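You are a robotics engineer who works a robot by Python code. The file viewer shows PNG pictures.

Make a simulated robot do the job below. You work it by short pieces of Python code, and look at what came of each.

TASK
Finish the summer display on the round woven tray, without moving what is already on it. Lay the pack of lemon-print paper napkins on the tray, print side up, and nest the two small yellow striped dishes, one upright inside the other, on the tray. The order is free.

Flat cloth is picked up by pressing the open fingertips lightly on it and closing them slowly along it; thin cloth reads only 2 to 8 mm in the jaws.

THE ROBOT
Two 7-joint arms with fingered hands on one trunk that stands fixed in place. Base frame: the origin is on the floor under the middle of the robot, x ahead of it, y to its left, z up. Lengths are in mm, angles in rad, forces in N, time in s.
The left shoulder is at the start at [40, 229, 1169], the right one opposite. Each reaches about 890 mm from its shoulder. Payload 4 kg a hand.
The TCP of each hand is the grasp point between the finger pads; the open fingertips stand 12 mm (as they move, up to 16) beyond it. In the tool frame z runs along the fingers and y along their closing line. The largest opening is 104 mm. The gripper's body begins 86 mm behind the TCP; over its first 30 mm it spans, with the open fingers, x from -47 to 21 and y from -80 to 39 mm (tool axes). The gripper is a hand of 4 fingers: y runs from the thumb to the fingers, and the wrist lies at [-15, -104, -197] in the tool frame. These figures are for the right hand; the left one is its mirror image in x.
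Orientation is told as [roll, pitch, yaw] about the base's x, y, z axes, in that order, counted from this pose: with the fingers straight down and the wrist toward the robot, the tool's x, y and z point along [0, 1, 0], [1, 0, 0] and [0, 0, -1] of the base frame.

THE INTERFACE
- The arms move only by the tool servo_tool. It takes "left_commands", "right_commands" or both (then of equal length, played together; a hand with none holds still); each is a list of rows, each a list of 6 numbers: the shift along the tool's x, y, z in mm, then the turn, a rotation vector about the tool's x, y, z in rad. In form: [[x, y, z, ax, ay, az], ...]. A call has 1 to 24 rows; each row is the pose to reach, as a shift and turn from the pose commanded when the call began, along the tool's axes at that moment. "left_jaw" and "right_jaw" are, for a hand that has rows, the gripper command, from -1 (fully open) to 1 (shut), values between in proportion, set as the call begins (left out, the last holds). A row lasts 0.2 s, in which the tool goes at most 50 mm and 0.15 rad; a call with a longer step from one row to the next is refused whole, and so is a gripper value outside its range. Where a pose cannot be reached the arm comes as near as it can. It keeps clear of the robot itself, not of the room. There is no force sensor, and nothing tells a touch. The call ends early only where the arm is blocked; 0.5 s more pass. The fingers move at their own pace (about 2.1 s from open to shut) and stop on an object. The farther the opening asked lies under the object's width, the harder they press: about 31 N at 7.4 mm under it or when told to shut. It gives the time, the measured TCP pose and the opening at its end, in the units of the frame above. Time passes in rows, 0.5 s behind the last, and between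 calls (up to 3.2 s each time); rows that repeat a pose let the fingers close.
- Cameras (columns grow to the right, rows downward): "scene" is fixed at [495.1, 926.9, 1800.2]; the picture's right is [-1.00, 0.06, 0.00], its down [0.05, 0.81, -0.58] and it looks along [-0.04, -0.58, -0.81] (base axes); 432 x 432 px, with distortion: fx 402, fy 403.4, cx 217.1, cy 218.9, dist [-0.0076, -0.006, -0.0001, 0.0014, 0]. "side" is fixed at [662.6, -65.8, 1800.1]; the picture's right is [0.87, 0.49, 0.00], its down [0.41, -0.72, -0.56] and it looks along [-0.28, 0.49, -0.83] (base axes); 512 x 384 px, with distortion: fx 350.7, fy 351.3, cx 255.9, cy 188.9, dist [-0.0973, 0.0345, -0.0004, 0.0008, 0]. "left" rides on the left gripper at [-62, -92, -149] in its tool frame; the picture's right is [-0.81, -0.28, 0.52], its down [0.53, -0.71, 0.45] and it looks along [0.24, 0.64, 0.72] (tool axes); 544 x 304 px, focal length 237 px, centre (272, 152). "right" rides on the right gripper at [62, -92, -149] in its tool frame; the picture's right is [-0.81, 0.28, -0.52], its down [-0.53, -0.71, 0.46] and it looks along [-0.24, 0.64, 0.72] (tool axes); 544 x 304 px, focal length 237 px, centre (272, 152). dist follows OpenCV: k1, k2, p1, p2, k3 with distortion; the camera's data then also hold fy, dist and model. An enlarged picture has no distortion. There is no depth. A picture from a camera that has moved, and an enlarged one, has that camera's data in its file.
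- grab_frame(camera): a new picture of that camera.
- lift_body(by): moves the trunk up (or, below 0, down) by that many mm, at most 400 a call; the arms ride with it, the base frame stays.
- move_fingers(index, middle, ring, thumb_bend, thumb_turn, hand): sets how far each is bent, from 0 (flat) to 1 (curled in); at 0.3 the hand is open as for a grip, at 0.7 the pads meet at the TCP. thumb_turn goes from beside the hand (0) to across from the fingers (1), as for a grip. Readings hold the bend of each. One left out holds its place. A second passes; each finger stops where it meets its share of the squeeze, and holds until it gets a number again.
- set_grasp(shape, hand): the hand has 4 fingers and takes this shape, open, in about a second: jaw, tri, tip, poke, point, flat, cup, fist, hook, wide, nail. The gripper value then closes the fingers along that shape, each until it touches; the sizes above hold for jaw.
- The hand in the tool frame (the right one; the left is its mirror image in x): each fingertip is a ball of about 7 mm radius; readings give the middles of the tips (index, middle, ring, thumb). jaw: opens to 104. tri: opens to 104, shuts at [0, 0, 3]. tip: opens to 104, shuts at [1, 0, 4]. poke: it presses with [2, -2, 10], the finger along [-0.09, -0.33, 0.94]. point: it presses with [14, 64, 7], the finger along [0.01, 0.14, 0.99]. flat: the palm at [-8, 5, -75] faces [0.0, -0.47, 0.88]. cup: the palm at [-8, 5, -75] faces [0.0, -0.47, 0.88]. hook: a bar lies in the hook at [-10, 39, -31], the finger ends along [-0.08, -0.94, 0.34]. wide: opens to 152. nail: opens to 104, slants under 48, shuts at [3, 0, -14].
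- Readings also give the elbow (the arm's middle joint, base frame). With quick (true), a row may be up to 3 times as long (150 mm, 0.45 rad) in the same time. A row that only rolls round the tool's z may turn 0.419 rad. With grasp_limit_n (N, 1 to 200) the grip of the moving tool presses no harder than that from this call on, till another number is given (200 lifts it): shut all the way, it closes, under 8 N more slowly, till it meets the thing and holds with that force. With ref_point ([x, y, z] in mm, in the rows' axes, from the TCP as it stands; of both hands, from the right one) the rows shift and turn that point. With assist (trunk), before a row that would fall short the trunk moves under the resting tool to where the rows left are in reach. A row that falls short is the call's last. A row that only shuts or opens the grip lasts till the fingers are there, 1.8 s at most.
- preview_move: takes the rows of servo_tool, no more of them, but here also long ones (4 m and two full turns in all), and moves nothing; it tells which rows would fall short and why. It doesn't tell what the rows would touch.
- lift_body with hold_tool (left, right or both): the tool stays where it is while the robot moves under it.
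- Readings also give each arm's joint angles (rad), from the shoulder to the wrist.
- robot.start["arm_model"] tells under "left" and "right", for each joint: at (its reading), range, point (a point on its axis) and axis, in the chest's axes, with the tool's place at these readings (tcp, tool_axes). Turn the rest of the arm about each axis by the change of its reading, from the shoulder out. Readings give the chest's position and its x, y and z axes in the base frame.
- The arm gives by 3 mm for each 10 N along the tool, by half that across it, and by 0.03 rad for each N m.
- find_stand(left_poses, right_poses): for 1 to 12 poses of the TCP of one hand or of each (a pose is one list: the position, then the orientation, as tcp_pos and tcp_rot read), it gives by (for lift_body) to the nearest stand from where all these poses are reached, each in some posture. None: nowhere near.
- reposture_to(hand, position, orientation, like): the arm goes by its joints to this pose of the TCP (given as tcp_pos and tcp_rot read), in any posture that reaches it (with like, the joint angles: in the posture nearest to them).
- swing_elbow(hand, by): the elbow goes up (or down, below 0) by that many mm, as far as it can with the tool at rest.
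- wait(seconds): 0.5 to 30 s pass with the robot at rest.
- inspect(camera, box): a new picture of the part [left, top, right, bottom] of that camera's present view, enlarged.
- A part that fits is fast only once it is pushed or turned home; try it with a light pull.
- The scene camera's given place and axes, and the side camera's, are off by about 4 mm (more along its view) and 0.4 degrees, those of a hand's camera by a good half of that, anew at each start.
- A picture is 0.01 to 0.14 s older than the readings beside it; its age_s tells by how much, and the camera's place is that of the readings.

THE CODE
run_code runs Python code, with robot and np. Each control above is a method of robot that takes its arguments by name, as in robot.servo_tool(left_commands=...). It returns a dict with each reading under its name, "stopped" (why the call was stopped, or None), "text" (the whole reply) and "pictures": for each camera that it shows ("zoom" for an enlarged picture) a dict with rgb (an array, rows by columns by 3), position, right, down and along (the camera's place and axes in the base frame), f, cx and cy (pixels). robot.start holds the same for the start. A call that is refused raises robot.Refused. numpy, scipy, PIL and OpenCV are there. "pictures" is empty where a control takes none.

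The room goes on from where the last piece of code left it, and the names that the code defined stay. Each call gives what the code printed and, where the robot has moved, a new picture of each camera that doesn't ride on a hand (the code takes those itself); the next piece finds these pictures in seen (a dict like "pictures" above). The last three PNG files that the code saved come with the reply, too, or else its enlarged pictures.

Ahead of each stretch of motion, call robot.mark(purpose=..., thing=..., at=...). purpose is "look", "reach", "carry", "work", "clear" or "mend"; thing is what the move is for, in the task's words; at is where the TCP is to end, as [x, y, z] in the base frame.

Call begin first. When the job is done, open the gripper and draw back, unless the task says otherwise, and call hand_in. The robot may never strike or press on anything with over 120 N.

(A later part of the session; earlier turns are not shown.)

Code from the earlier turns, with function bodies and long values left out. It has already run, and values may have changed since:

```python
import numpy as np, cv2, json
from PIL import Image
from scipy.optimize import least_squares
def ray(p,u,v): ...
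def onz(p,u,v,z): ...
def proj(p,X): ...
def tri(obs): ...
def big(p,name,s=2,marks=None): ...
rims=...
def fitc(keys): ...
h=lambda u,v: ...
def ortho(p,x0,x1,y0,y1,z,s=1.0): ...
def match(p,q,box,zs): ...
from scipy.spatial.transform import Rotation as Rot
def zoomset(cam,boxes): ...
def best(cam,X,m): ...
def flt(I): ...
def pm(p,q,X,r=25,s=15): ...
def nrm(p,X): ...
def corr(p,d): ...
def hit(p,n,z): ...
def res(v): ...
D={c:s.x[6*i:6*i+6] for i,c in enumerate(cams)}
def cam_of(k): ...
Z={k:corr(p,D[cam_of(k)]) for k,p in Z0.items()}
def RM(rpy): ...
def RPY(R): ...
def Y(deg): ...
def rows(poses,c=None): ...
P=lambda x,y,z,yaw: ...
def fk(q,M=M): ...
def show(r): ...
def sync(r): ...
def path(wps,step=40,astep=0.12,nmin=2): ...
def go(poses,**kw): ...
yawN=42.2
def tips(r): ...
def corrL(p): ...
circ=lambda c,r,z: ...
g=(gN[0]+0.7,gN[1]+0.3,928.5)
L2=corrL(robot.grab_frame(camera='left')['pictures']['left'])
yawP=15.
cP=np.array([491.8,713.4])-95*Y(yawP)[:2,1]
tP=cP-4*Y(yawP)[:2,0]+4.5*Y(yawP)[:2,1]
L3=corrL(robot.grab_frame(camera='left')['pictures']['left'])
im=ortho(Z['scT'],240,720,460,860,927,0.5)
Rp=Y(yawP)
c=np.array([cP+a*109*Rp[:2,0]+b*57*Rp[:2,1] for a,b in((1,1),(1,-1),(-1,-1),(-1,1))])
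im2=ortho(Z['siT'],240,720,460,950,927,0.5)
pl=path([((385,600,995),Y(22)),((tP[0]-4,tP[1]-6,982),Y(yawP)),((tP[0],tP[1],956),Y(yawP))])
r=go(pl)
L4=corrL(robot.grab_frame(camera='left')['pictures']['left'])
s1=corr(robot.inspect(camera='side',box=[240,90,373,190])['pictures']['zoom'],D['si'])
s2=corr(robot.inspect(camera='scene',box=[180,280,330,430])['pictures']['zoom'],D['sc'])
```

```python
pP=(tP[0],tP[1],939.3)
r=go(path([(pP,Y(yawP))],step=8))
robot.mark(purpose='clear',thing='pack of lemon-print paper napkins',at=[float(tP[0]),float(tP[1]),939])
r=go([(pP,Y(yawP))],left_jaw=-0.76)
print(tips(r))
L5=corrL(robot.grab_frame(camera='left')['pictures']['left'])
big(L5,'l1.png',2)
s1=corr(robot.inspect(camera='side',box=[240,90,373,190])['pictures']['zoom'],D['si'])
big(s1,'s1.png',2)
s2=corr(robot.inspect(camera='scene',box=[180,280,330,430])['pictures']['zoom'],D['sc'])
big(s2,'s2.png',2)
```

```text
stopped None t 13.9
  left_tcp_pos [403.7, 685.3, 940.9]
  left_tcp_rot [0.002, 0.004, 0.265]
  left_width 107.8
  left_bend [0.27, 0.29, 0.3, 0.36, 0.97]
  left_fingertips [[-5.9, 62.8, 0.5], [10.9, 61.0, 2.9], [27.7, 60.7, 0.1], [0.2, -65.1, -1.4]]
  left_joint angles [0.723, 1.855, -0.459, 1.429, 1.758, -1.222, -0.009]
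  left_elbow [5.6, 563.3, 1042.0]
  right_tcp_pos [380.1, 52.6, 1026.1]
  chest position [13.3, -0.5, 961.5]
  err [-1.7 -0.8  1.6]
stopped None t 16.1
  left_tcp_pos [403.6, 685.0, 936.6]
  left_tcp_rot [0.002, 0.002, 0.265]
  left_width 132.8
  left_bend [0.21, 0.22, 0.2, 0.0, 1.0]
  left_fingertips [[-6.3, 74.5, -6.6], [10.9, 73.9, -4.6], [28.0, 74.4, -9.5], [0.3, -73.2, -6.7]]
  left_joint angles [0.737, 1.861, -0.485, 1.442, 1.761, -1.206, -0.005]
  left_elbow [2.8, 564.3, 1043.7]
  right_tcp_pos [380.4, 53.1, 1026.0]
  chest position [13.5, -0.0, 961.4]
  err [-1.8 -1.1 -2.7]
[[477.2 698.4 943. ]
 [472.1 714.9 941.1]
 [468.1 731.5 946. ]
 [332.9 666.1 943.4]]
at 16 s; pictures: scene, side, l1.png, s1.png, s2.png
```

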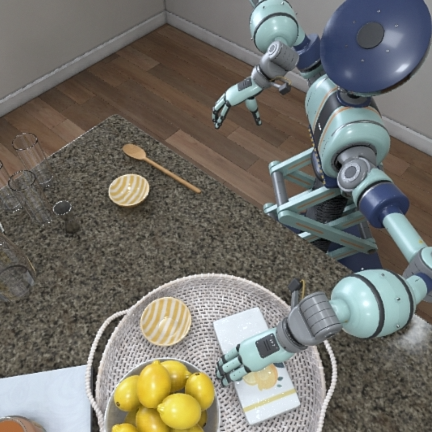

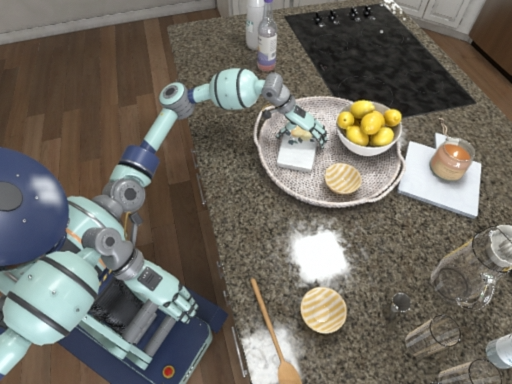

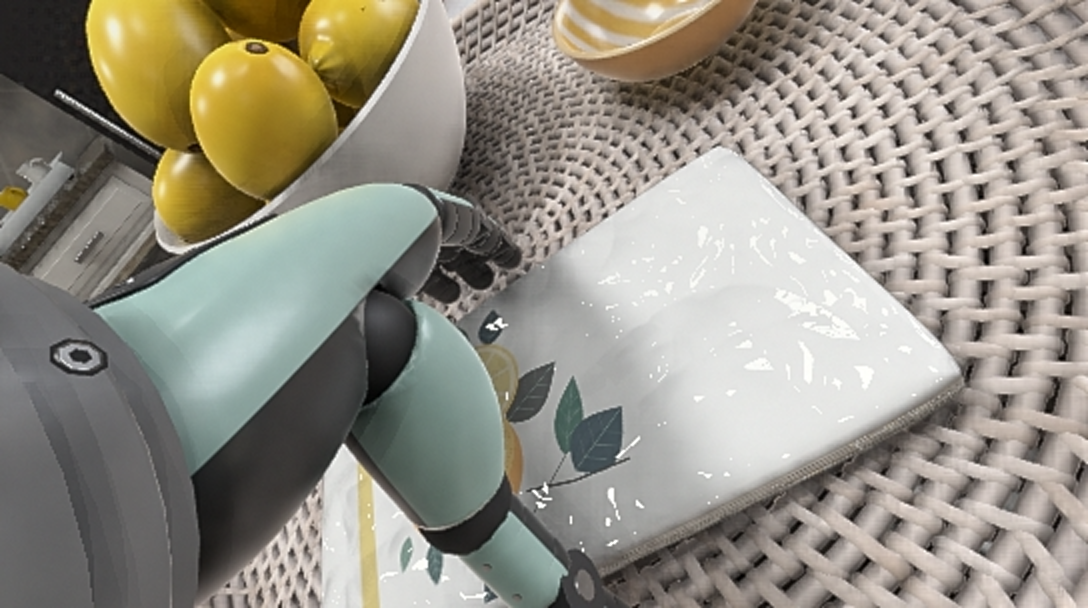

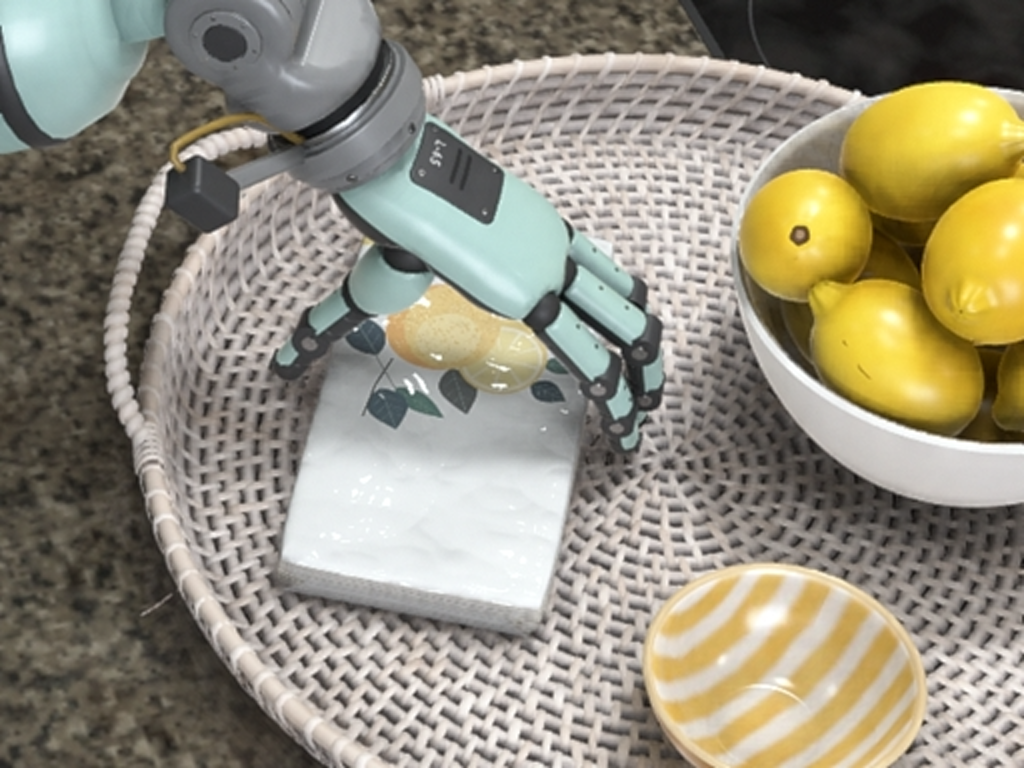

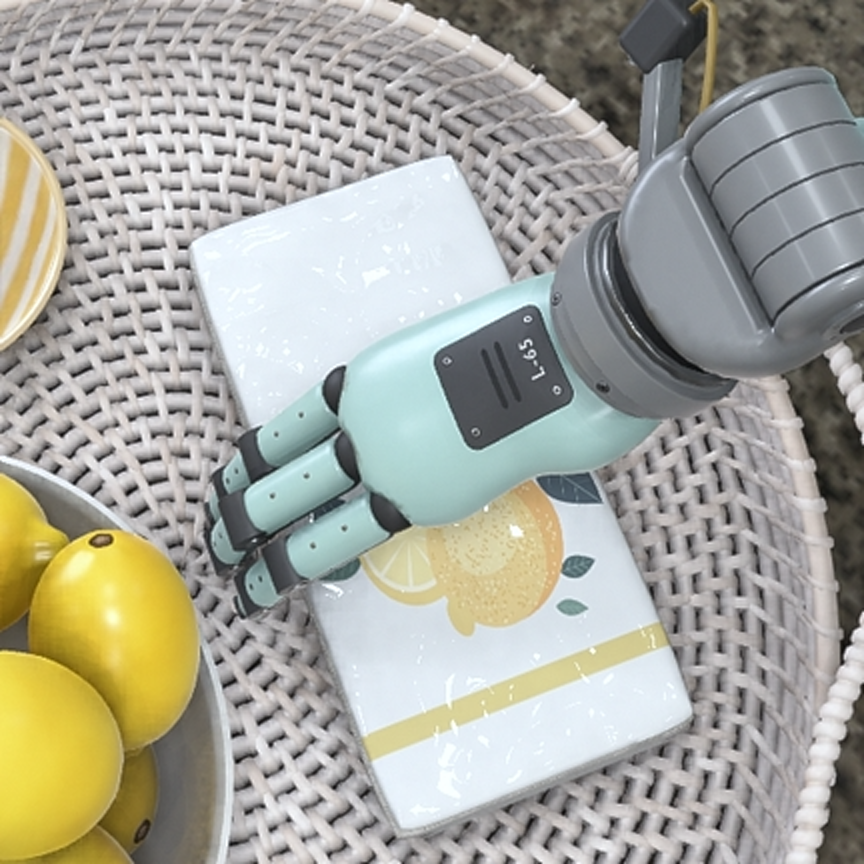

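```python
def simik(poses,r):
    q=np.array(r['left_joint angles'],float); C=np.array(r['chest axes']).T; c=np.array(r['chest position']); out=[]
    for p,R in poses:
        pt=C.T@(np.array(p)-c); Rt=C.T@R
        for it in range(20):
            a,B,pts=fk(q); e=np.r_[(pt-a)/1000,Rot.from_matrix(Rt@B.T).as_rotvec()]
            J=np.zeros((6,7))
            for i in range(7):
                q2=q.copy();q2[i]+=1e-5;a2,B2,_=fk(q2);J[:,i]=np.r_[(a2-a)/1000,Rot.from_matrix(B2@B.T).as_rotvec()]/1e-5
            q+=0.5*J.T@np.linalg.solve(J@J.T+1e-4*np.eye(6),e)
        out.append(np.r_[C@fk(q)[2][3]+c,q])
    return np.array(out)
cA=np.array([687.4,217.6]); yawA=-10.
gA=cA-5*Y(yawA)[:2,0]+2*Y(yawA)[:2,1]
plA=path([((tP[0],tP[1]-2,972),Y(yawP)),((425,610,1012),Y(11)),((600,340,1020),Y(-4)),((gA[0],gA[1],990),Y(yawA))])
print(len(plA))
print(robot.preview_move(left_commands=rows(plA+[((gA[0],gA[1],951),Y(yawA))]))['text'])
more=[((gA[0],gA[1],951),Y(yawA))]+[((gA[0]+(582-gA[0])*t,gA[1]+(598-gA[1])*t,1030),Y(yawA+20*t)) for t in np.linspace(0,1,6)]+[((582,598,972),Y(10))]
print(simik(plA+more,r))
```

```text
16
every row is in reach
left fingertips at the last pose, as now bent (base frame): [[759.0, 193.0, 957.0], [762.0, 209.0, 956.0], [765.0, 226.0, 960.0], [614.0, 225.0, 958.0]]
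[[  28.6  567.  1033.6    0.6    1.8   -0.2    1.4    1.7   -1.3   -0. ]
 [  33.4  563.7 1048.     0.4    1.8   -0.     1.3    1.7   -1.4    0. ]
 [  34.4  558.  1067.9    0.3    1.9    0.1    1.4    1.8   -1.3    0.1]
 [  37.8  553.3 1081.4    0.3    1.9    0.1    1.5    1.8   -1.3    0.1]
 [  45.9  546.9 1097.3    0.2    2.     0.2    1.5    1.8   -1.3    0.2]
 [  59.5  537.3 1116.7    0.1    2.     0.2    1.6    1.9   -1.2    0.2]
 [  78.1  524.5 1136.6   -0.1    2.1    0.3    1.6    1.9   -1.1    0.3]
 [ 100.8  508.8 1154.8   -0.2    2.2    0.4    1.6    2.    -1.1    0.3]
 [ 126.2  490.7 1169.7   -0.3    2.2    0.4    1.5    2.    -1.     0.3]
 [ 152.8  470.5 1180.8   -0.4    2.3    0.5    1.5    2.1   -1.     0.3]
 [ 179.2  448.9 1188.    -0.5    2.4    0.6    1.4    2.1   -1.     0.3]
 [ 204.4  426.5 1191.6   -0.5    2.5    0.6    1.4    2.2   -1.     0.3]
 [ 229.7  403.3 1190.7   -0.6    2.6    0.6    1.3    2.2   -0.9    0.3]
 [ 255.   378.8 1185.4   -0.7    2.6    0.7    1.2    2.2   -0.9    0.3]
 [ 276.3  356.4 1177.5   -0.8    2.7    0.7    1.1    2.2   -0.9    0.3]
 [ 287.4  343.8 1171.9   -0.8    2.7    0.7    1.1    2.2   -0.9    0.3]
 [ 289.9  350.8 1164.9   -0.8    2.7    0.7    1.2    2.2   -0.8    0.3]
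 [ 287.7  332.5 1177.4   -0.8    2.8    0.8    1.     2.3   -1.     0.2]
 [ 258.2  380.6 1181.    -0.7    2.6    0.7    1.1    2.2   -1.     0.2]
 [ 231.2  419.8 1175.8   -0.7    2.5    0.7    1.1    2.2   -1.     0.2]
 [ 209.   450.5 1164.8   -0.6    2.4    0.6    1.1    2.2   -1.1    0.1]
 [ 194.8  472.3 1150.8   -0.6    2.3    0.6    1.     2.1   -1.1    0. ]
 [ 194.1  483.9 1135.5   -0.6    2.3    0.6    0.8    2.2   -1.2   -0.1]
 [ 177.1  504.6 1117.4   -0.6    2.2    0.5    1.     2.1   -1.    -0. ]]
at 16 s; pictures: scene, side
```

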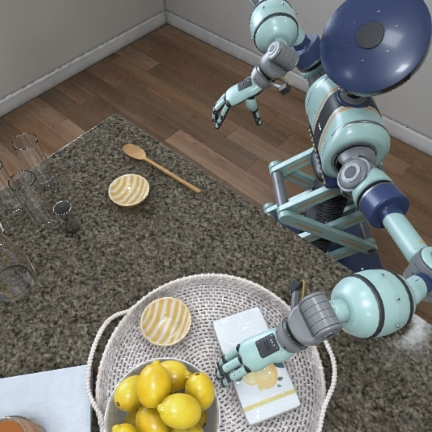

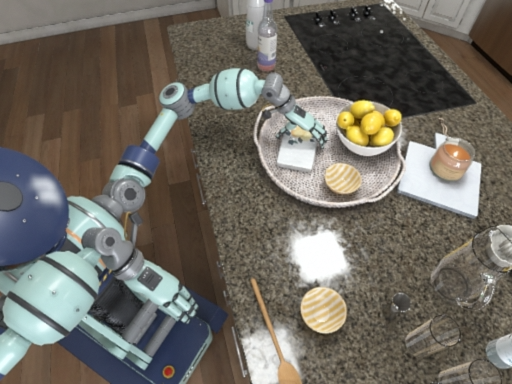

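```python
robot.mark(purpose='reach',thing='small yellow striped dish on the counter',at=[float(gA[0]),float(gA[1]),951])
r=go(plA)
print(tips(r))
L6=corrL(robot.grab_frame(camera='left')['pictures']['left'])
big(L6,'l1.png',2,np.vstack([proj(L6,circ(cA,55,959)),proj(L6,tips(r))]))
s1=corr(robot.inspect(camera='side',box=[270,260,376,340])['pictures']['zoom'],D['si'])
big(s1,'s1.png',2,np.vstack([proj(s1,circ(cA,55,959)),proj(s1,tips(r))]))
s2=corr(robot.inspect(camera='scene',box=[80,125,180,225])['pictures']['zoom'],D['sc'])
big(s2,'s2.png',2,np.vstack([proj(s2,circ(cA,55,959)),proj(s2,tips(r))]))
```

```text
stopped stopped in row 2 (left hand): the arm was blocked; the commanded pose is now the measured one t 18.8
  left_tcp_pos [401.8, 685.4, 949.8]
  left_tcp_rot [0.005, -0.002, 0.267]
  left_width 132.8
  left_bend [0.21, 0.22, 0.2, 0.0, 1.0]
  left_fingertips [[-6.3, 74.5, -6.6], [10.9, 73.9, -4.6], [28.0, 74.4, -9.5], [0.3, -73.2, -6.7]]
  left_joint angles [1.496, 1.66, -0.906, 1.419, 1.477, -1.496, 0.002]
  left_elbow [35.0, 572.5, 979.1]
  right_tcp_pos [378.4, 52.5, 1026.7]
  chest position [11.1, -1.2, 959.6]
  err [-286.7  473.1  -40.2]
time: 18.8
left_tcp_pos: [401.8, 685.4, 949.8]
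left_tcp_rot: [0.005, -0.002, 0.267]
left_width: 132.8
left_shape: wide
left_bend: [0.21, 0.22, 0.2, 0.0, 1.0]
left_fingertips: [[-6.3, 74.5, -6.6], [10.9, 73.9, -4.6], [28.0, 74.4, -9.5], [0.3, -73.2, -6.7]]
left_joint angles: [1.496, 1.66, -0.906, 1.419, 1.477, -1.496, 0.002]
left_elbow: [35.0, 572.5, 979.1]
right_tcp_pos: [378.4, 52.5, 1026.7]
right_tcp_rot: [0.0, -0.001, 0.0]
right_width: 103.4
right_shape: jaw
right_bend: [0.3, 0.3, 0.3, 0.3, 0.97]
right_fingertips: [[6.0, 57.7, 2.6], [-11.1, 59.9, 4.3], [-28.0, 59.8, -0.6], [-0.2, -59.2, 2.2]]
right_joint angles: [2.459, 0.232, -1.576, 1.888, -1.344, 1.548, -1.489]
right_elbow: [255.9, -278.8, 1226.6]
left joints allow a turn about the tool's z of: [1.047, -1.222]
trunk travel left (down, up): [-165.0, 342.0]
chest position: [11.1, -1.2, 959.6]
chest axes: [[0.9999, 0.0, -0.0112], [0.0, 1.0, 0.0014], [0.0112, -0.0014, 0.9999]]
stopped in row 2 (left hand): the arm was blocked; the commanded pose is now the measured one
[[475.3 698.9 956.5]
 [470.2 715.4 954.6]
 [466.2 732.  959.6]
 [331.1 666.3 956.4]]
at 19 s; pictures: scene, side, l1.png, s1.png, s2.png
```

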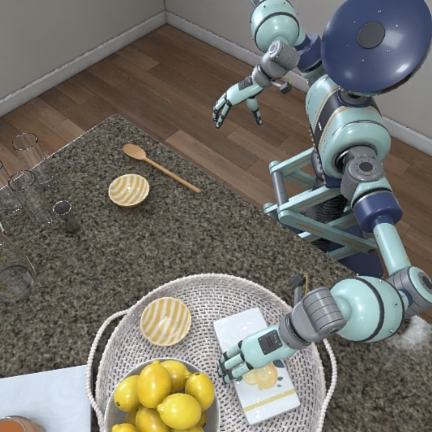

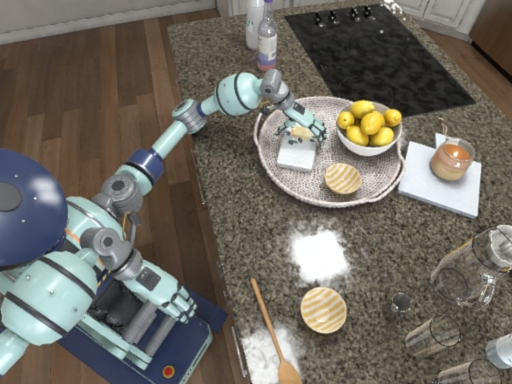

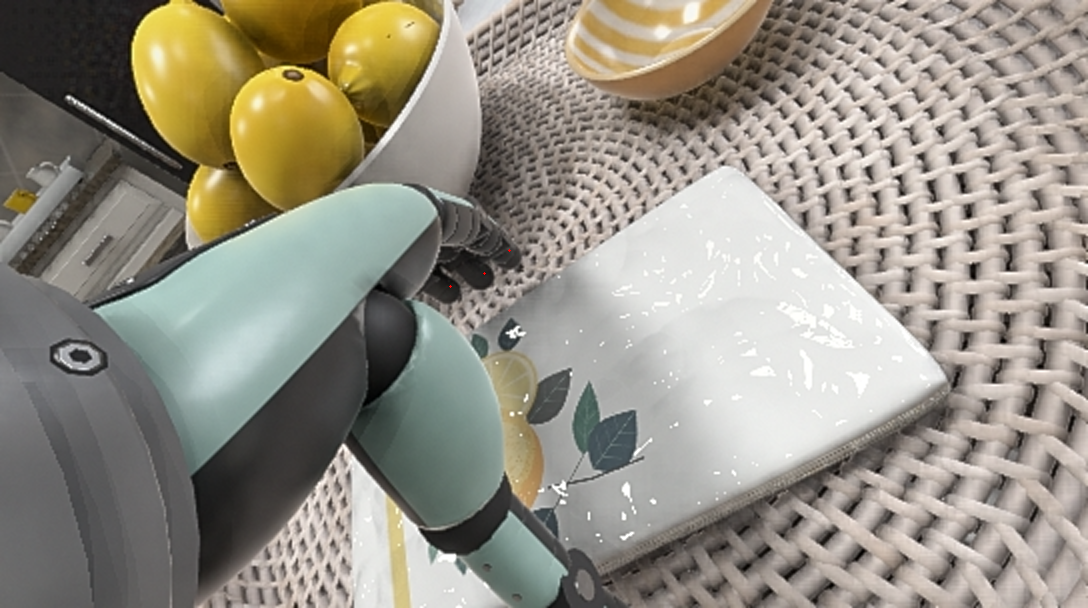

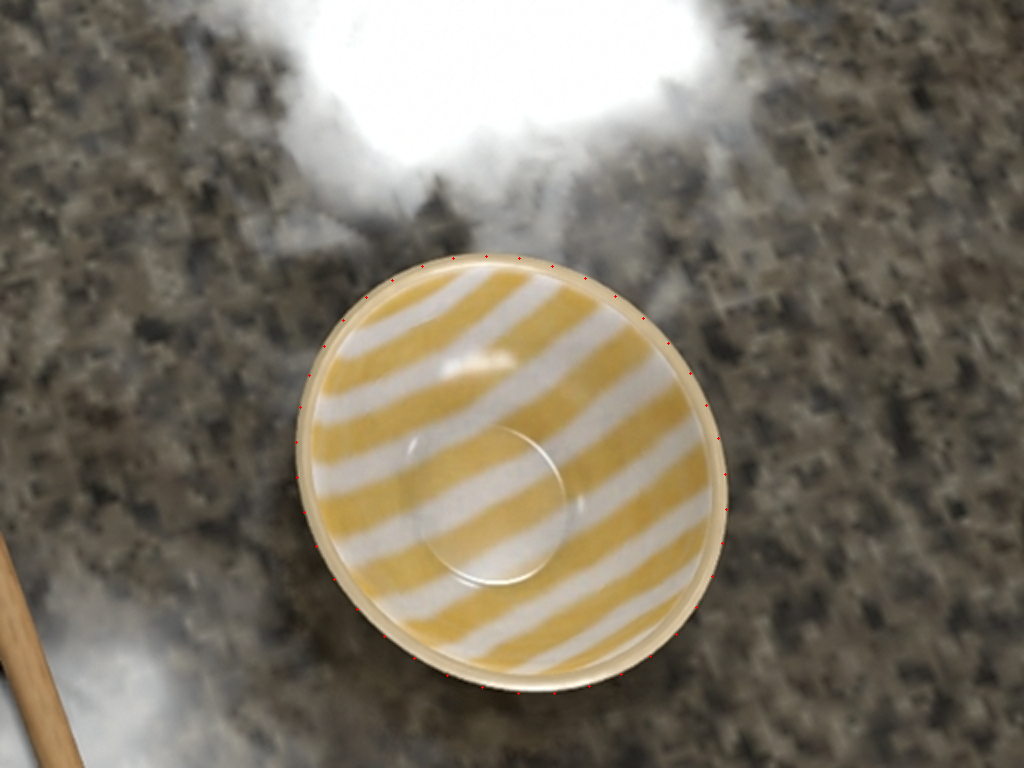

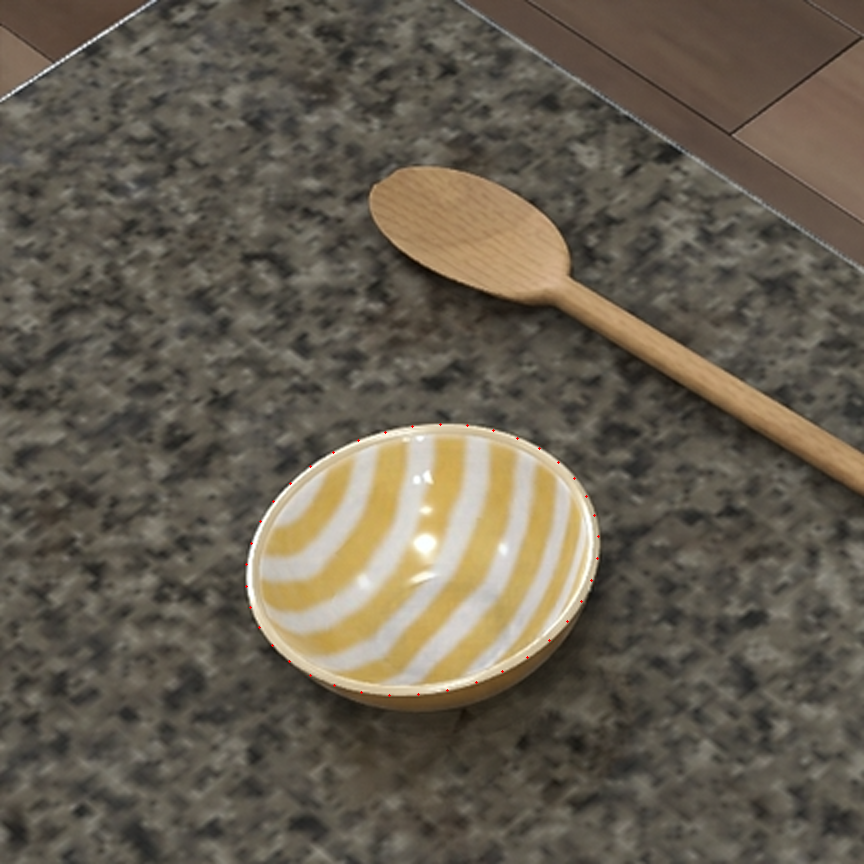

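```python
sync(r)
s1=corr(robot.inspect(camera='side',box=[140,60,290,172])['pictures']['zoom'],D['si'])
big(s1,'s1.png',2,proj(s1,[r['left_elbow']]))
s2=corr(robot.inspect(camera='scene',box=[312,230,432,350])['pictures']['zoom'],D['sc'])
big(s2,'s2.png',2,proj(s2,[r['left_elbow']]))
S=corr(seen['side'],D['si'])
print([onz(S,*q,917.5) for q in [(176,60),(186,120),(200,180)]])
```

```text
[array([-253.8,  870. ,  917.5]), array([ -3.1, 602. , 917.5]), array([192.6, 409.2, 917.5])]
at 19 s; pictures: s1.png, s2.png
```

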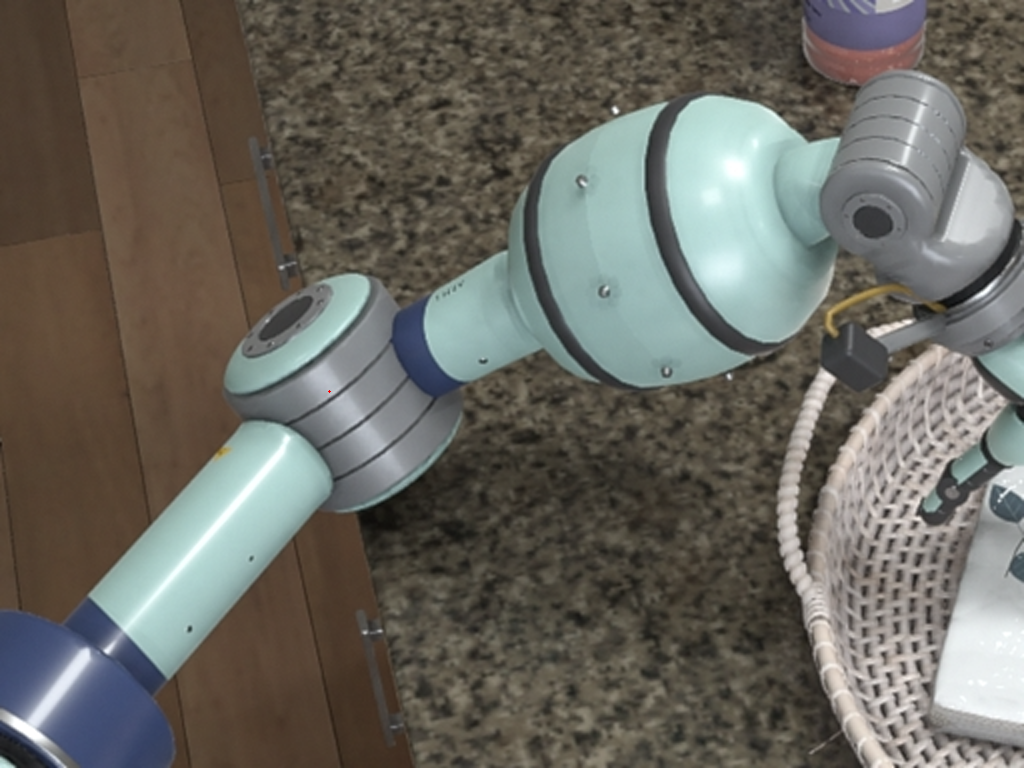

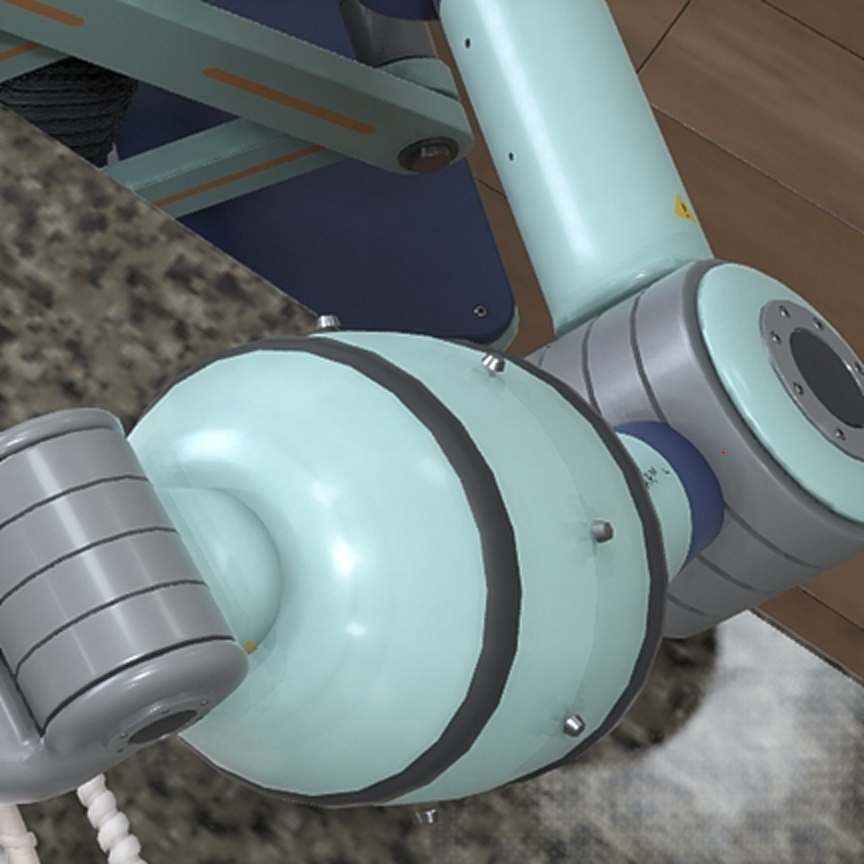

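```python
robot.mark(purpose='mend',thing='left elbow off the counter edge, hand clear of the napkin pack',at=[402,685,1220])
r=robot.lift_body(by=270);show(r);sync(r)
plA=path([((500,520,1160),Y(6)),((660,260,1040),Y(-8)),((gA[0],gA[1],990),Y(yawA))])
print(len(plA))
print(robot.preview_move(left_commands=rows(plA+[((gA[0],gA[1],951),Y(yawA)),((gA[0],gA[1],1030),Y(yawA)),((582,598,1030),Y(10)),((582,598,972),Y(10))]))['text'])
```

```text
stopped None t 22.6
  left_tcp_pos [403.2, 685.7, 1218.4]
  left_tcp_rot [0.003, 0.003, 0.263]
  left_width 132.8
  left_bend [0.21, 0.22, 0.2, 0.0, 1.0]
  left_fingertips [[-6.3, 74.5, -6.6], [10.9, 73.9, -4.6], [28.0, 74.4, -9.5], [0.3, -73.2, -6.7]]
  left_joint angles [1.487, 1.669, -0.899, 1.426, 1.487, -1.496, -0.002]
  left_elbow [28.6, 575.3, 1247.4]
  right_tcp_pos [380.7, 53.7, 1295.1]
  chest position [16.6, 0.1, 1229.1]
17
every row is in reach
left fingertips at the last pose, as now bent (base frame): [[656.0, 607.0, 979.0], [653.0, 623.0, 978.0], [650.0, 640.0, 982.0], [509.0, 587.0, 980.0]]
at 23 s; pictures: scene, side
```

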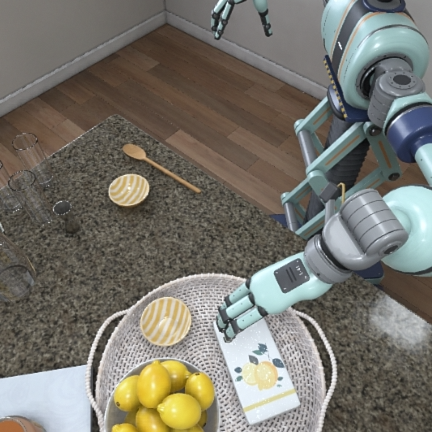

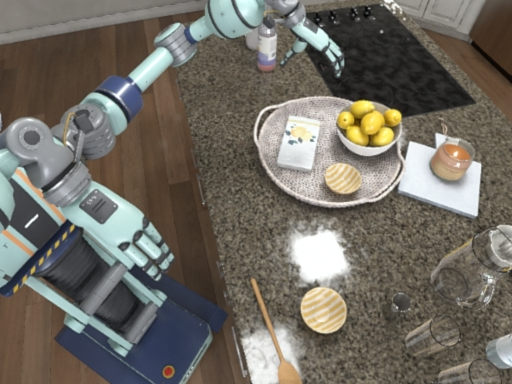

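```python
robot.mark(purpose='reach',thing='small yellow striped dish on the counter',at=[float(gA[0]),float(gA[1]),951])
r=go(plA)
if r['stopped']: sync(r)
print(tips(r))
L6=corrL(robot.grab_frame(camera='left')['pictures']['left'])
big(L6,'l1.png',2,np.vstack([proj(L6,circ(cA,55,959)),proj(L6,tips(r))]))
s1=corr(robot.inspect(camera='side',box=[270,260,376,340])['pictures']['zoom'],D['si'])
big(s1,'s1.png',2,np.vstack([proj(s1,circ(cA,55,959)),proj(s1,tips(r))]))
s2=corr(robot.inspect(camera='scene',box=[80,125,180,225])['pictures']['zoom'],D['sc'])
big(s2,'s2.png',2,np.vstack([proj(s2,circ(cA,55,959)),proj(s2,tips(r))]))
```

```text
stopped None t 26.9
  left_tcp_pos [690.2, 214.6, 991.9]
  left_tcp_rot [0.003, 0.0, -0.173]
  left_width 132.8
  left_bend [0.21, 0.22, 0.2, 0.0, 1.0]
  left_fingertips [[-6.3, 74.5, -6.6], [10.9, 73.9, -4.6], [28.0, 74.4, -9.5], [0.3, -73.2, -6.7]]
  left_joint angles [1.279, 0.693, -1.204, 1.457, 0.972, -1.152, 0.585]
  left_elbow [316.1, 428.3, 1157.2]
  right_tcp_pos [380.5, 53.7, 1295.8]
  chest position [16.8, -0.1, 1228.8]
  err [1.7 2.3 1.9]
[[ 762.5  195.6  998.5]
 [ 764.9  212.6  996.5]
 [ 768.3  229.3 1001.5]
 [ 618.1  227.5  998.6]]
at 27 s; pictures: scene, side, l1.png, s1.png, s2.png
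```

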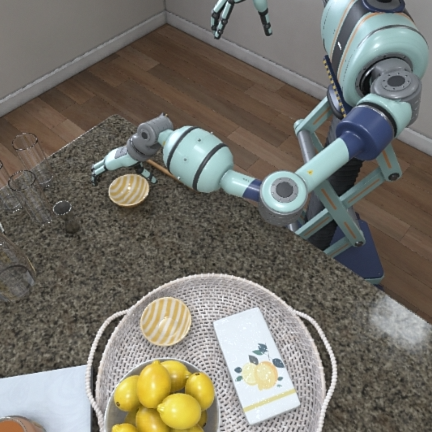

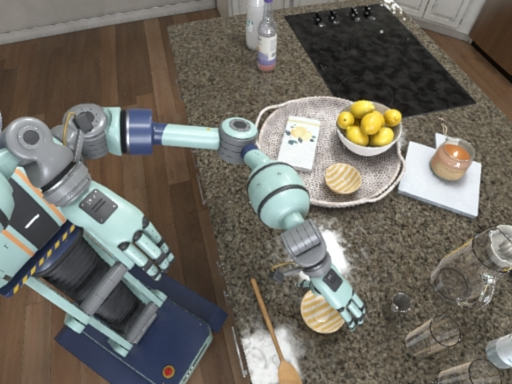

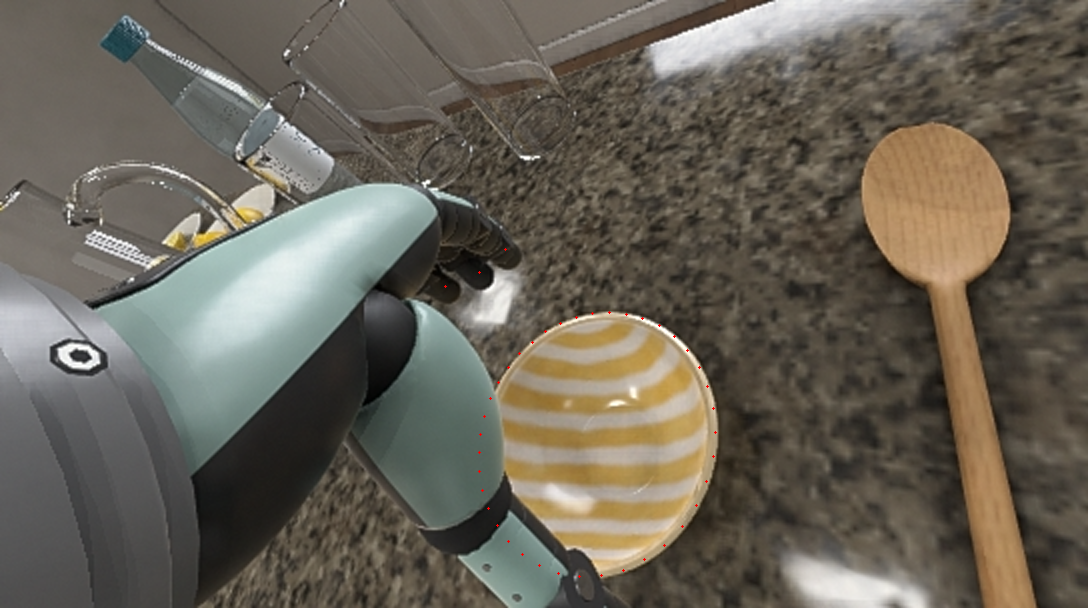

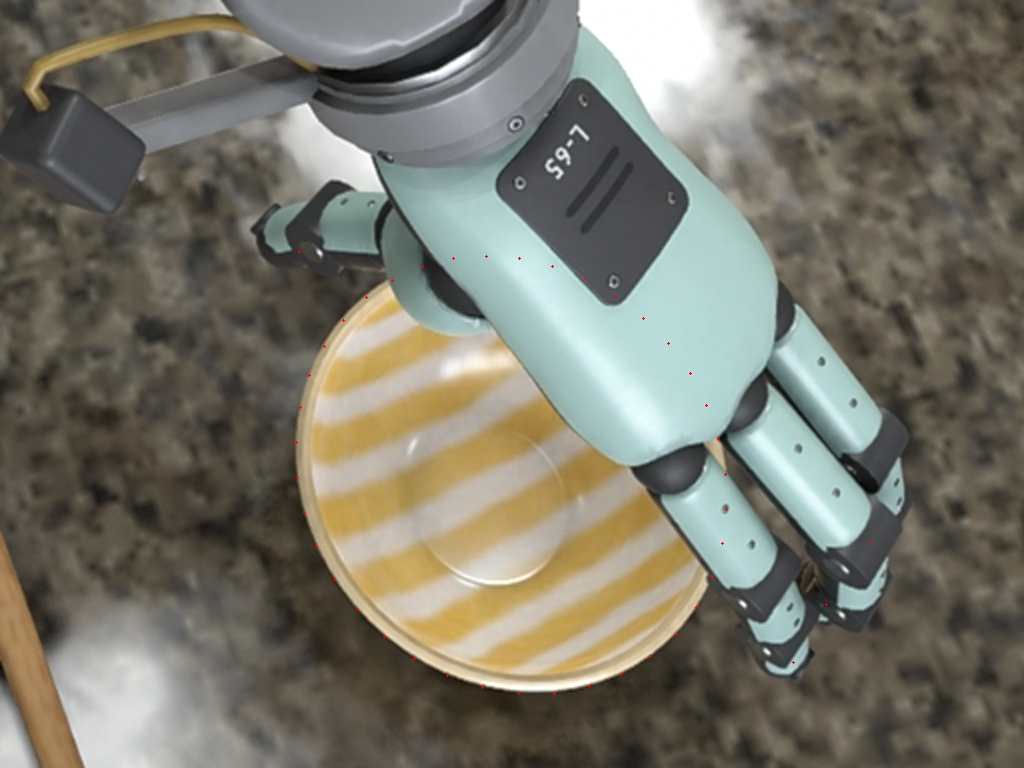

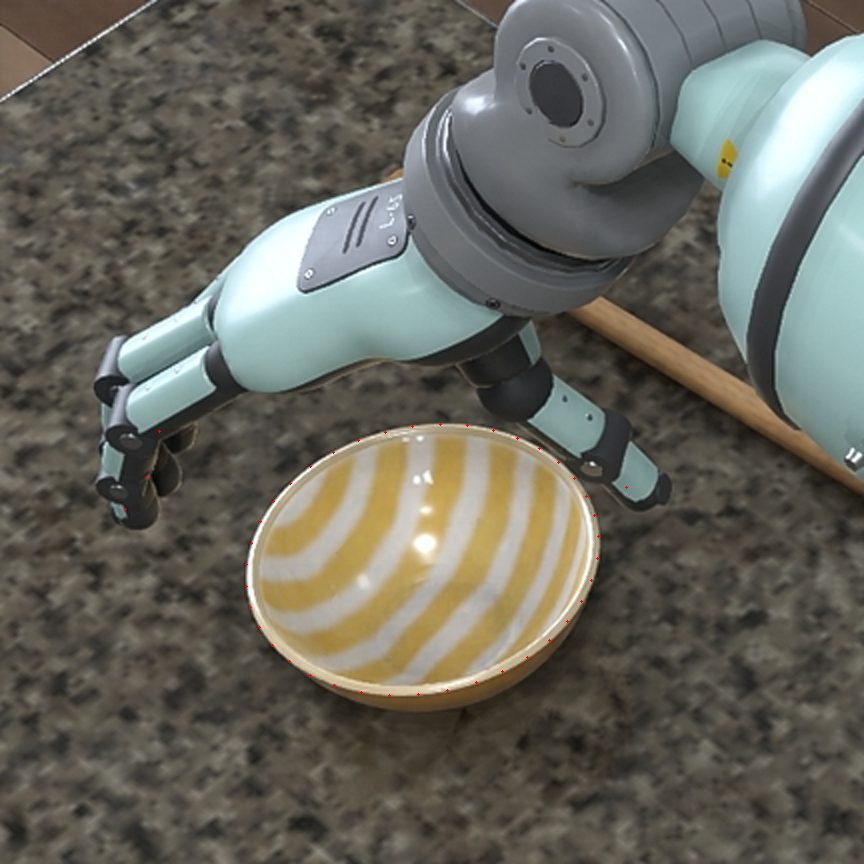

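```python
Z['LA2']=corrL(robot.inspect(camera='left',box=[170,140,450,300])['pictures']['zoom'])
big(Z['LA2'],'l1.png',2,proj(Z['LA2'],circ(cA,55,959)))
def rimpts(p,c,z,r0=55,angs=None,span=7):
    I=p['rgb'].astype(np.float32); G=cv2.GaussianBlur(I[...,0],(0,0),0.7); out=[]
    for a in angs:
        rr=np.arange(r0-span,r0+span,0.1)
        uv=proj(p,np.c_[c[0]+rr*np.cos(a),c[1]+rr*np.sin(a),np.full(len(rr),z)]).astype(np.float32)
        if uv.min()<1 or uv[:,0].max()>G.shape[1]-2 or uv[:,1].max()>G.shape[0]-2: continue
        v=cv2.remap(G,uv[None,:,0],uv[None,:,1],cv2.INTER_LINEAR)[0]
        d=v[:-6]-v[6:]; i=d.argmax()
        if v[i]>130 and v[-1]<110: out.append(tuple(uv[i+3]))
    return out
rims['LA2']=rimpts(Z['LA2'],cA,959,angs=np.radians(np.arange(-180,60,8)))
def fitr(k,c,z,r0=55):
    f=lambda q:[np.hypot(*(onz(Z[k],u,v,q[2])[:2]-q[:2]))-r0 for u,v in rims[k]]
    s=least_squares(f,[c[0],c[1],z],loss='soft_l1',f_scale=.5); return s.x,np.abs(s.fun).max(),len(rims[k])
print(fitr('LA2',cA,959))
print(fitc(['scA','siA','LA2']))
big(Z['LA2'],'l2.png',2,rims['LA2'])
```

```text
(array([686.3, 217. , 959.2]), np.float64(5.692908343622939), 24)
(array([687.1, 217.3, 958.2,  55.1]), np.float64(5.5923763485169715))
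at 27 s; pictures: l1.png, l2.png
```

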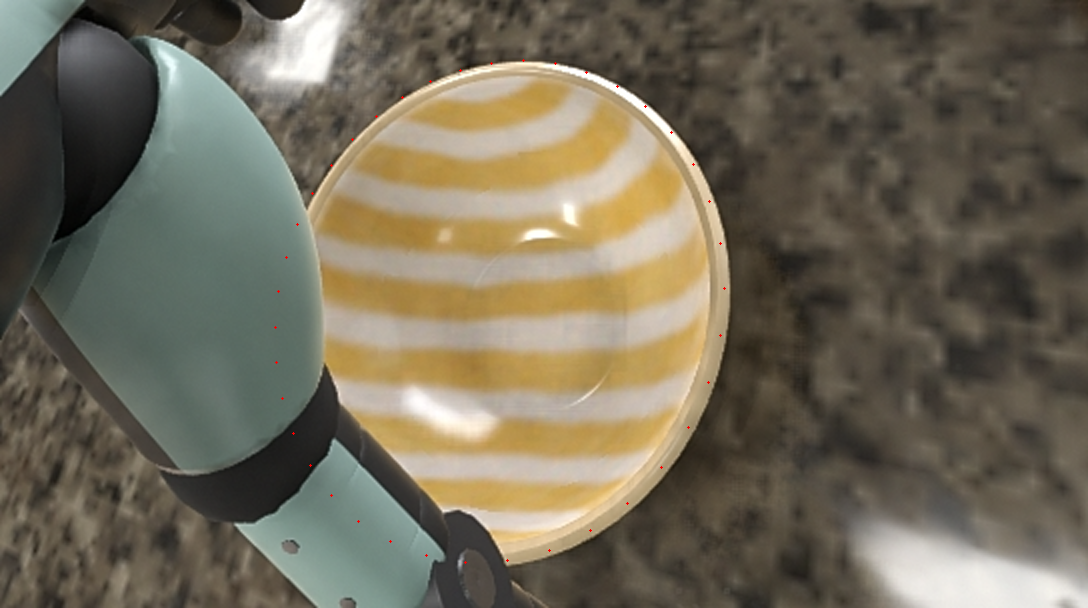

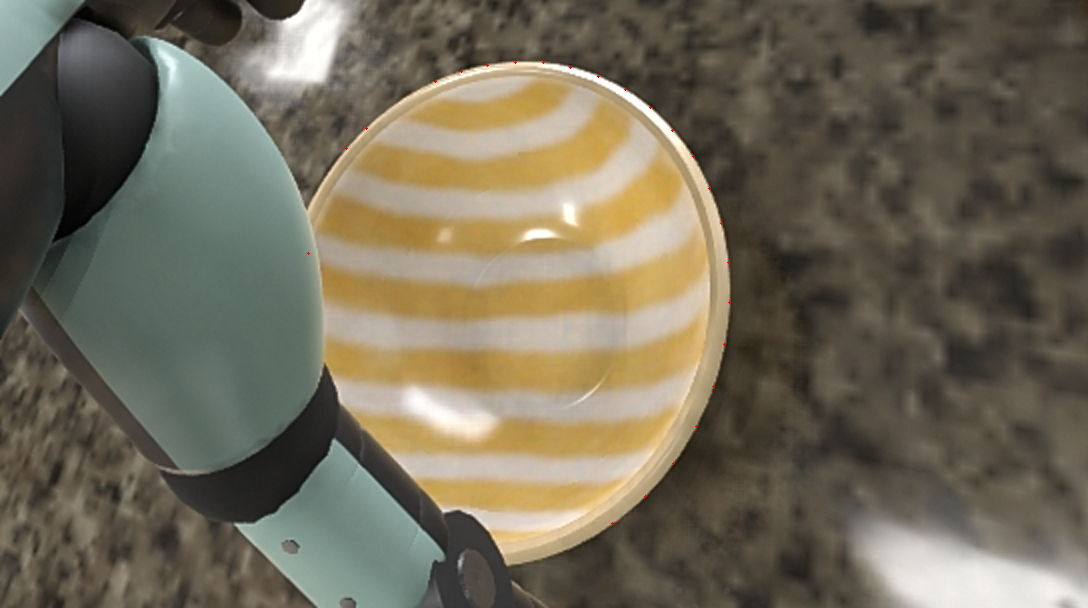

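```python
cA=np.array([686.6,217.1])
gA=cA-5*Y(yawA)[:2,0]+2*Y(yawA)[:2,1]
pA=(gA[0]-1.2,gA[1]-1.8,948.8)
r=go(path([(pA,Y(yawA))],step=18))
assert not r['stopped']
print(gA,tips(r))
r=go([(pA,Y(yawA))]*7,left_jaw=1,grasp_limit_n=14)
print(tips(r))
def look3(c,z,sibox,scbox):
    global L,s1,s2
    L=corrL(robot.grab_frame(camera='left')['pictures']['left'])
    big(L,'l1.png',2,np.vstack([proj(L,circ(c,55,z)),proj(L,tips(r))]))
    s1=corr(robot.inspect(camera='side',box=sibox)['pictures']['zoom'],D['si'])
    big(s1,'s1.png',2,np.vstack([proj(s1,circ(c,55,z)),proj(s1,tips(r))]))
    s2=corr(robot.inspect(camera='scene',box=scbox)['pictures']['zoom'],D['sc'])
    big(s2,'s2.png',2,np.vstack([proj(s2,circ(c,55,z)),proj(s2,tips(r))]))
look3(cA,959,[270,260,376,340],[85,140,175,230])
L7=L; r7=r
```

```text
stopped None t 28.1
  left_tcp_pos [688.6, 212.6, 949.4]
  left_tcp_rot [0.002, 0.0, -0.173]
  left_width 132.8
  left_bend [0.21, 0.22, 0.2, 0.0, 1.0]
  left_fingertips [[-6.3, 74.5, -6.6], [10.9, 73.9, -4.6], [28.0, 74.4, -9.5], [0.3, -73.2, -6.7]]
  left_joint angles [1.211, 0.682, -1.216, 1.442, 0.922, -1.089, 0.6]
  left_elbow [310.7, 424.0, 1135.2]
  right_tcp_pos [380.4, 53.7, 1295.8]
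  chest position [16.8, -0.1, 1228.8]
  err [2.1 2.6 0.6]
[687.7 211.8] [[760.9 193.6 956. ]
 [763.3 210.6 954. ]
 [766.7 227.4 959. ]
 [616.5 225.5 956.1]]
stopped None t 31.3
  left_tcp_pos [687.0, 211.4, 949.9]
  left_tcp_rot [0.002, 0.002, -0.173]
  left_width 99.0
  left_bend [0.31, 0.32, 0.34, 0.35, 0.97]
  left_fingertips [[-5.7, 60.5, 2.3], [10.8, 55.7, 3.7], [28.4, 54.2, 0.3], [0.5, -60.5, 0.7]]
  left_joint angles [1.213, 0.682, -1.216, 1.44, 0.923, -1.093, 0.599]
  left_elbow [310.7, 424.0, 1135.2]
  right_tcp_pos [380.1, 53.7, 1295.9]
  chest position [16.5, -0.1, 1228.8]
  err [0.5 1.4 1.1]
[[745.6 195.4 947.5]
 [743.7 212.5 946.1]
 [745.3 230.  949.5]
 [627.5 222.3 949.3]]
at 31 s; pictures: scene, side, l1.png, s1.png, s2.png
```

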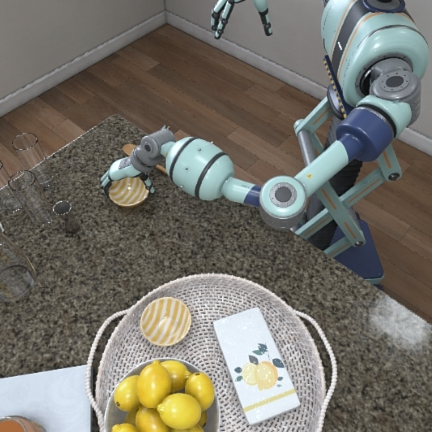

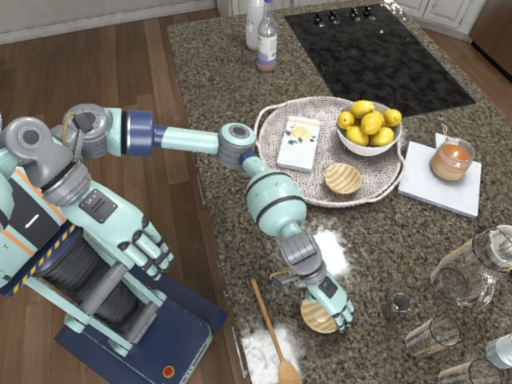

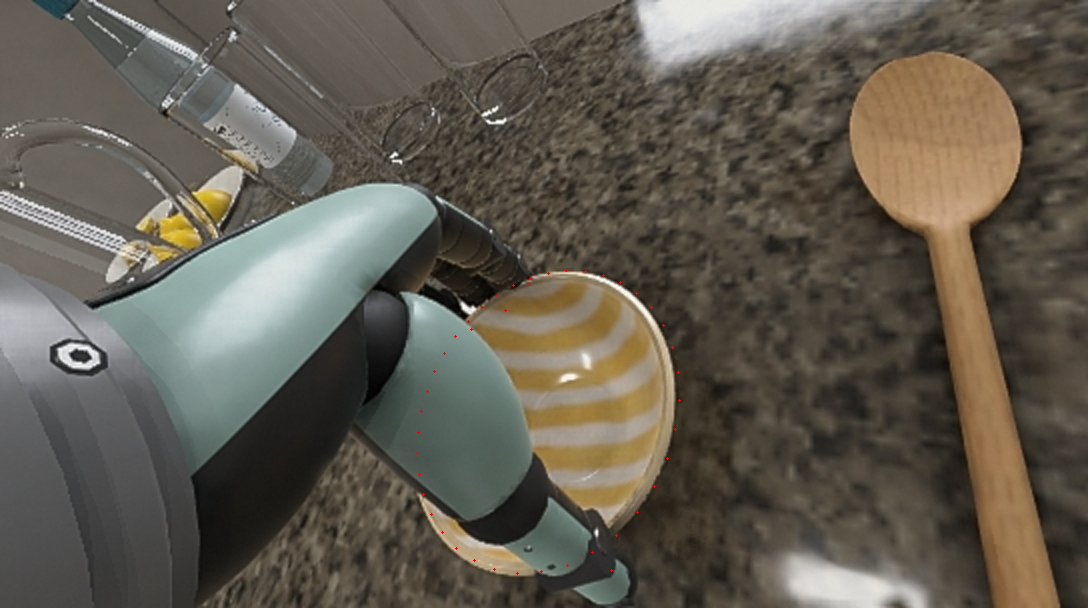

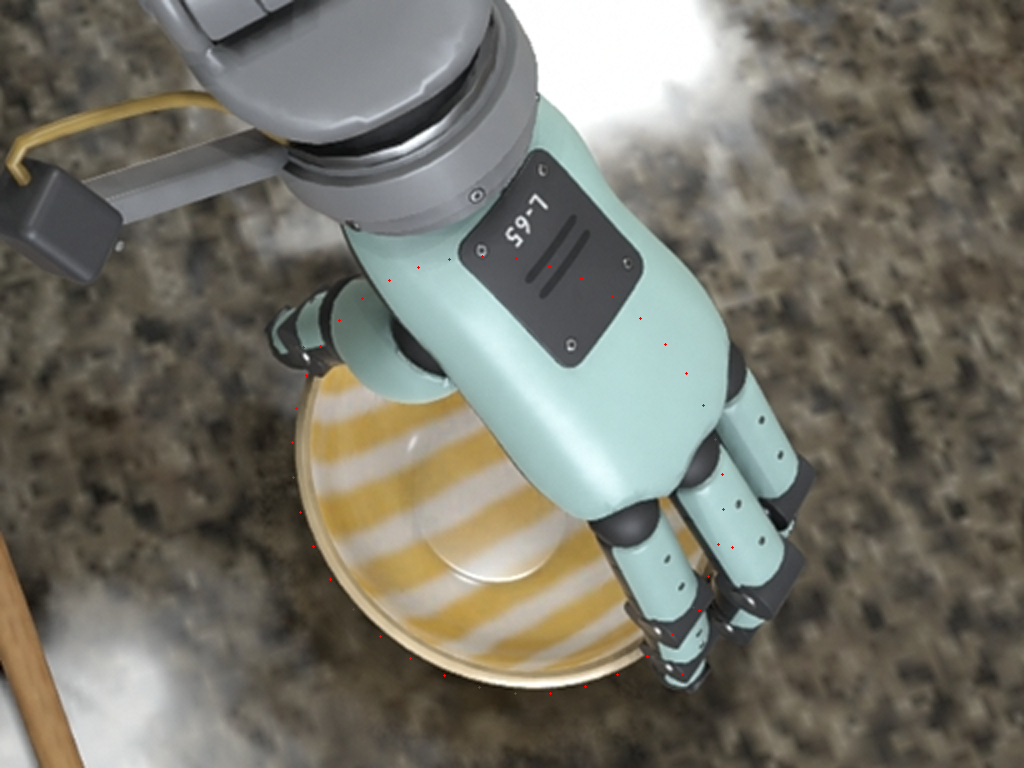

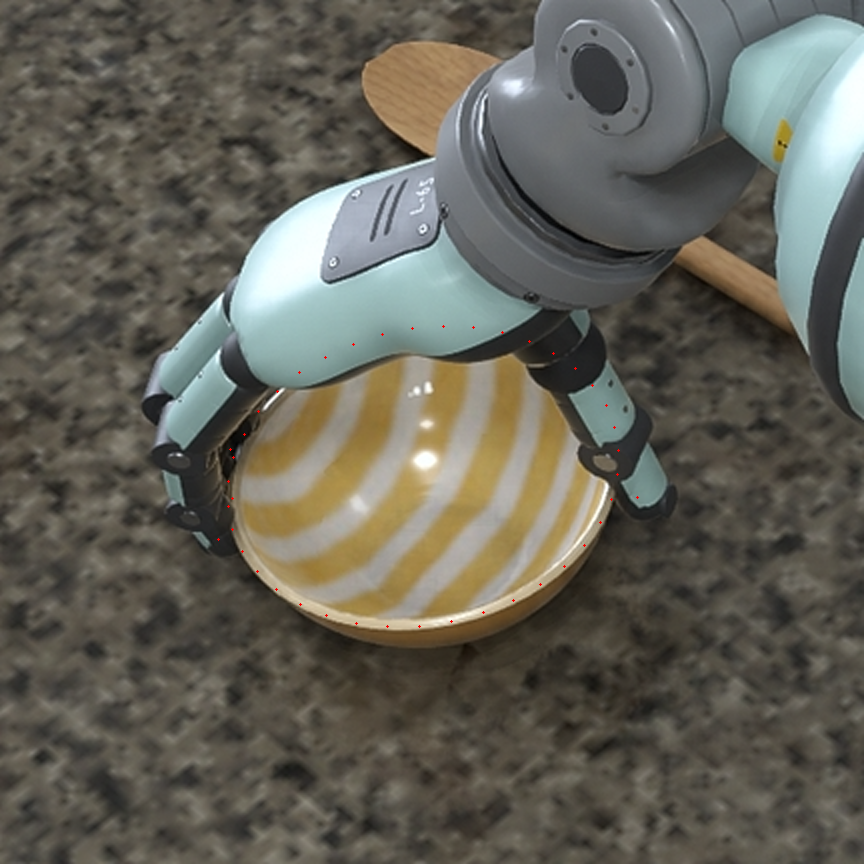

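```python
cB=np.array([582.3,598.2])
robot.mark(purpose='carry',thing='small yellow striped dish',at=[585,594,972])
r=go(path([((pA[0],pA[1],985),Y(yawA))],step=11))
print(tips(r))
dz=r['left_tcp_pos'][2]-r7['left_tcp_pos'][2]
look3(cA,959+dz,[270,255,376,335],[80,135,170,225])
L8=L
```

```text
stopped None t 32.8
  left_tcp_pos [686.9, 212.7, 985.4]
  left_tcp_rot [0.002, 0.0, -0.173]
  left_width 54.7
  left_bend [0.43, 0.44, 0.38, 0.6, 1.0]
  left_fingertips [[-6.1, 39.7, 6.9], [10.1, 41.3, 4.5], [27.8, 49.2, 1.0], [-0.9, -29.1, 5.5]]
  left_joint angles [1.272, 0.693, -1.211, 1.464, 0.963, -1.145, 0.595]
  left_elbow [316.9, 429.2, 1158.5]
  right_tcp_pos [380.3, 53.7, 1295.8]
  chest position [16.7, -0.1, 1229.3]
  err [0.4 2.7 0.4]
[[725.  199.9 978.5]
 [729.3 215.5 980.9]
 [740.2 231.6 984.5]
 [658.1 216.8 979.9]]
at 34 s; pictures: scene, side, l1.png, s1.png, s2.png
```

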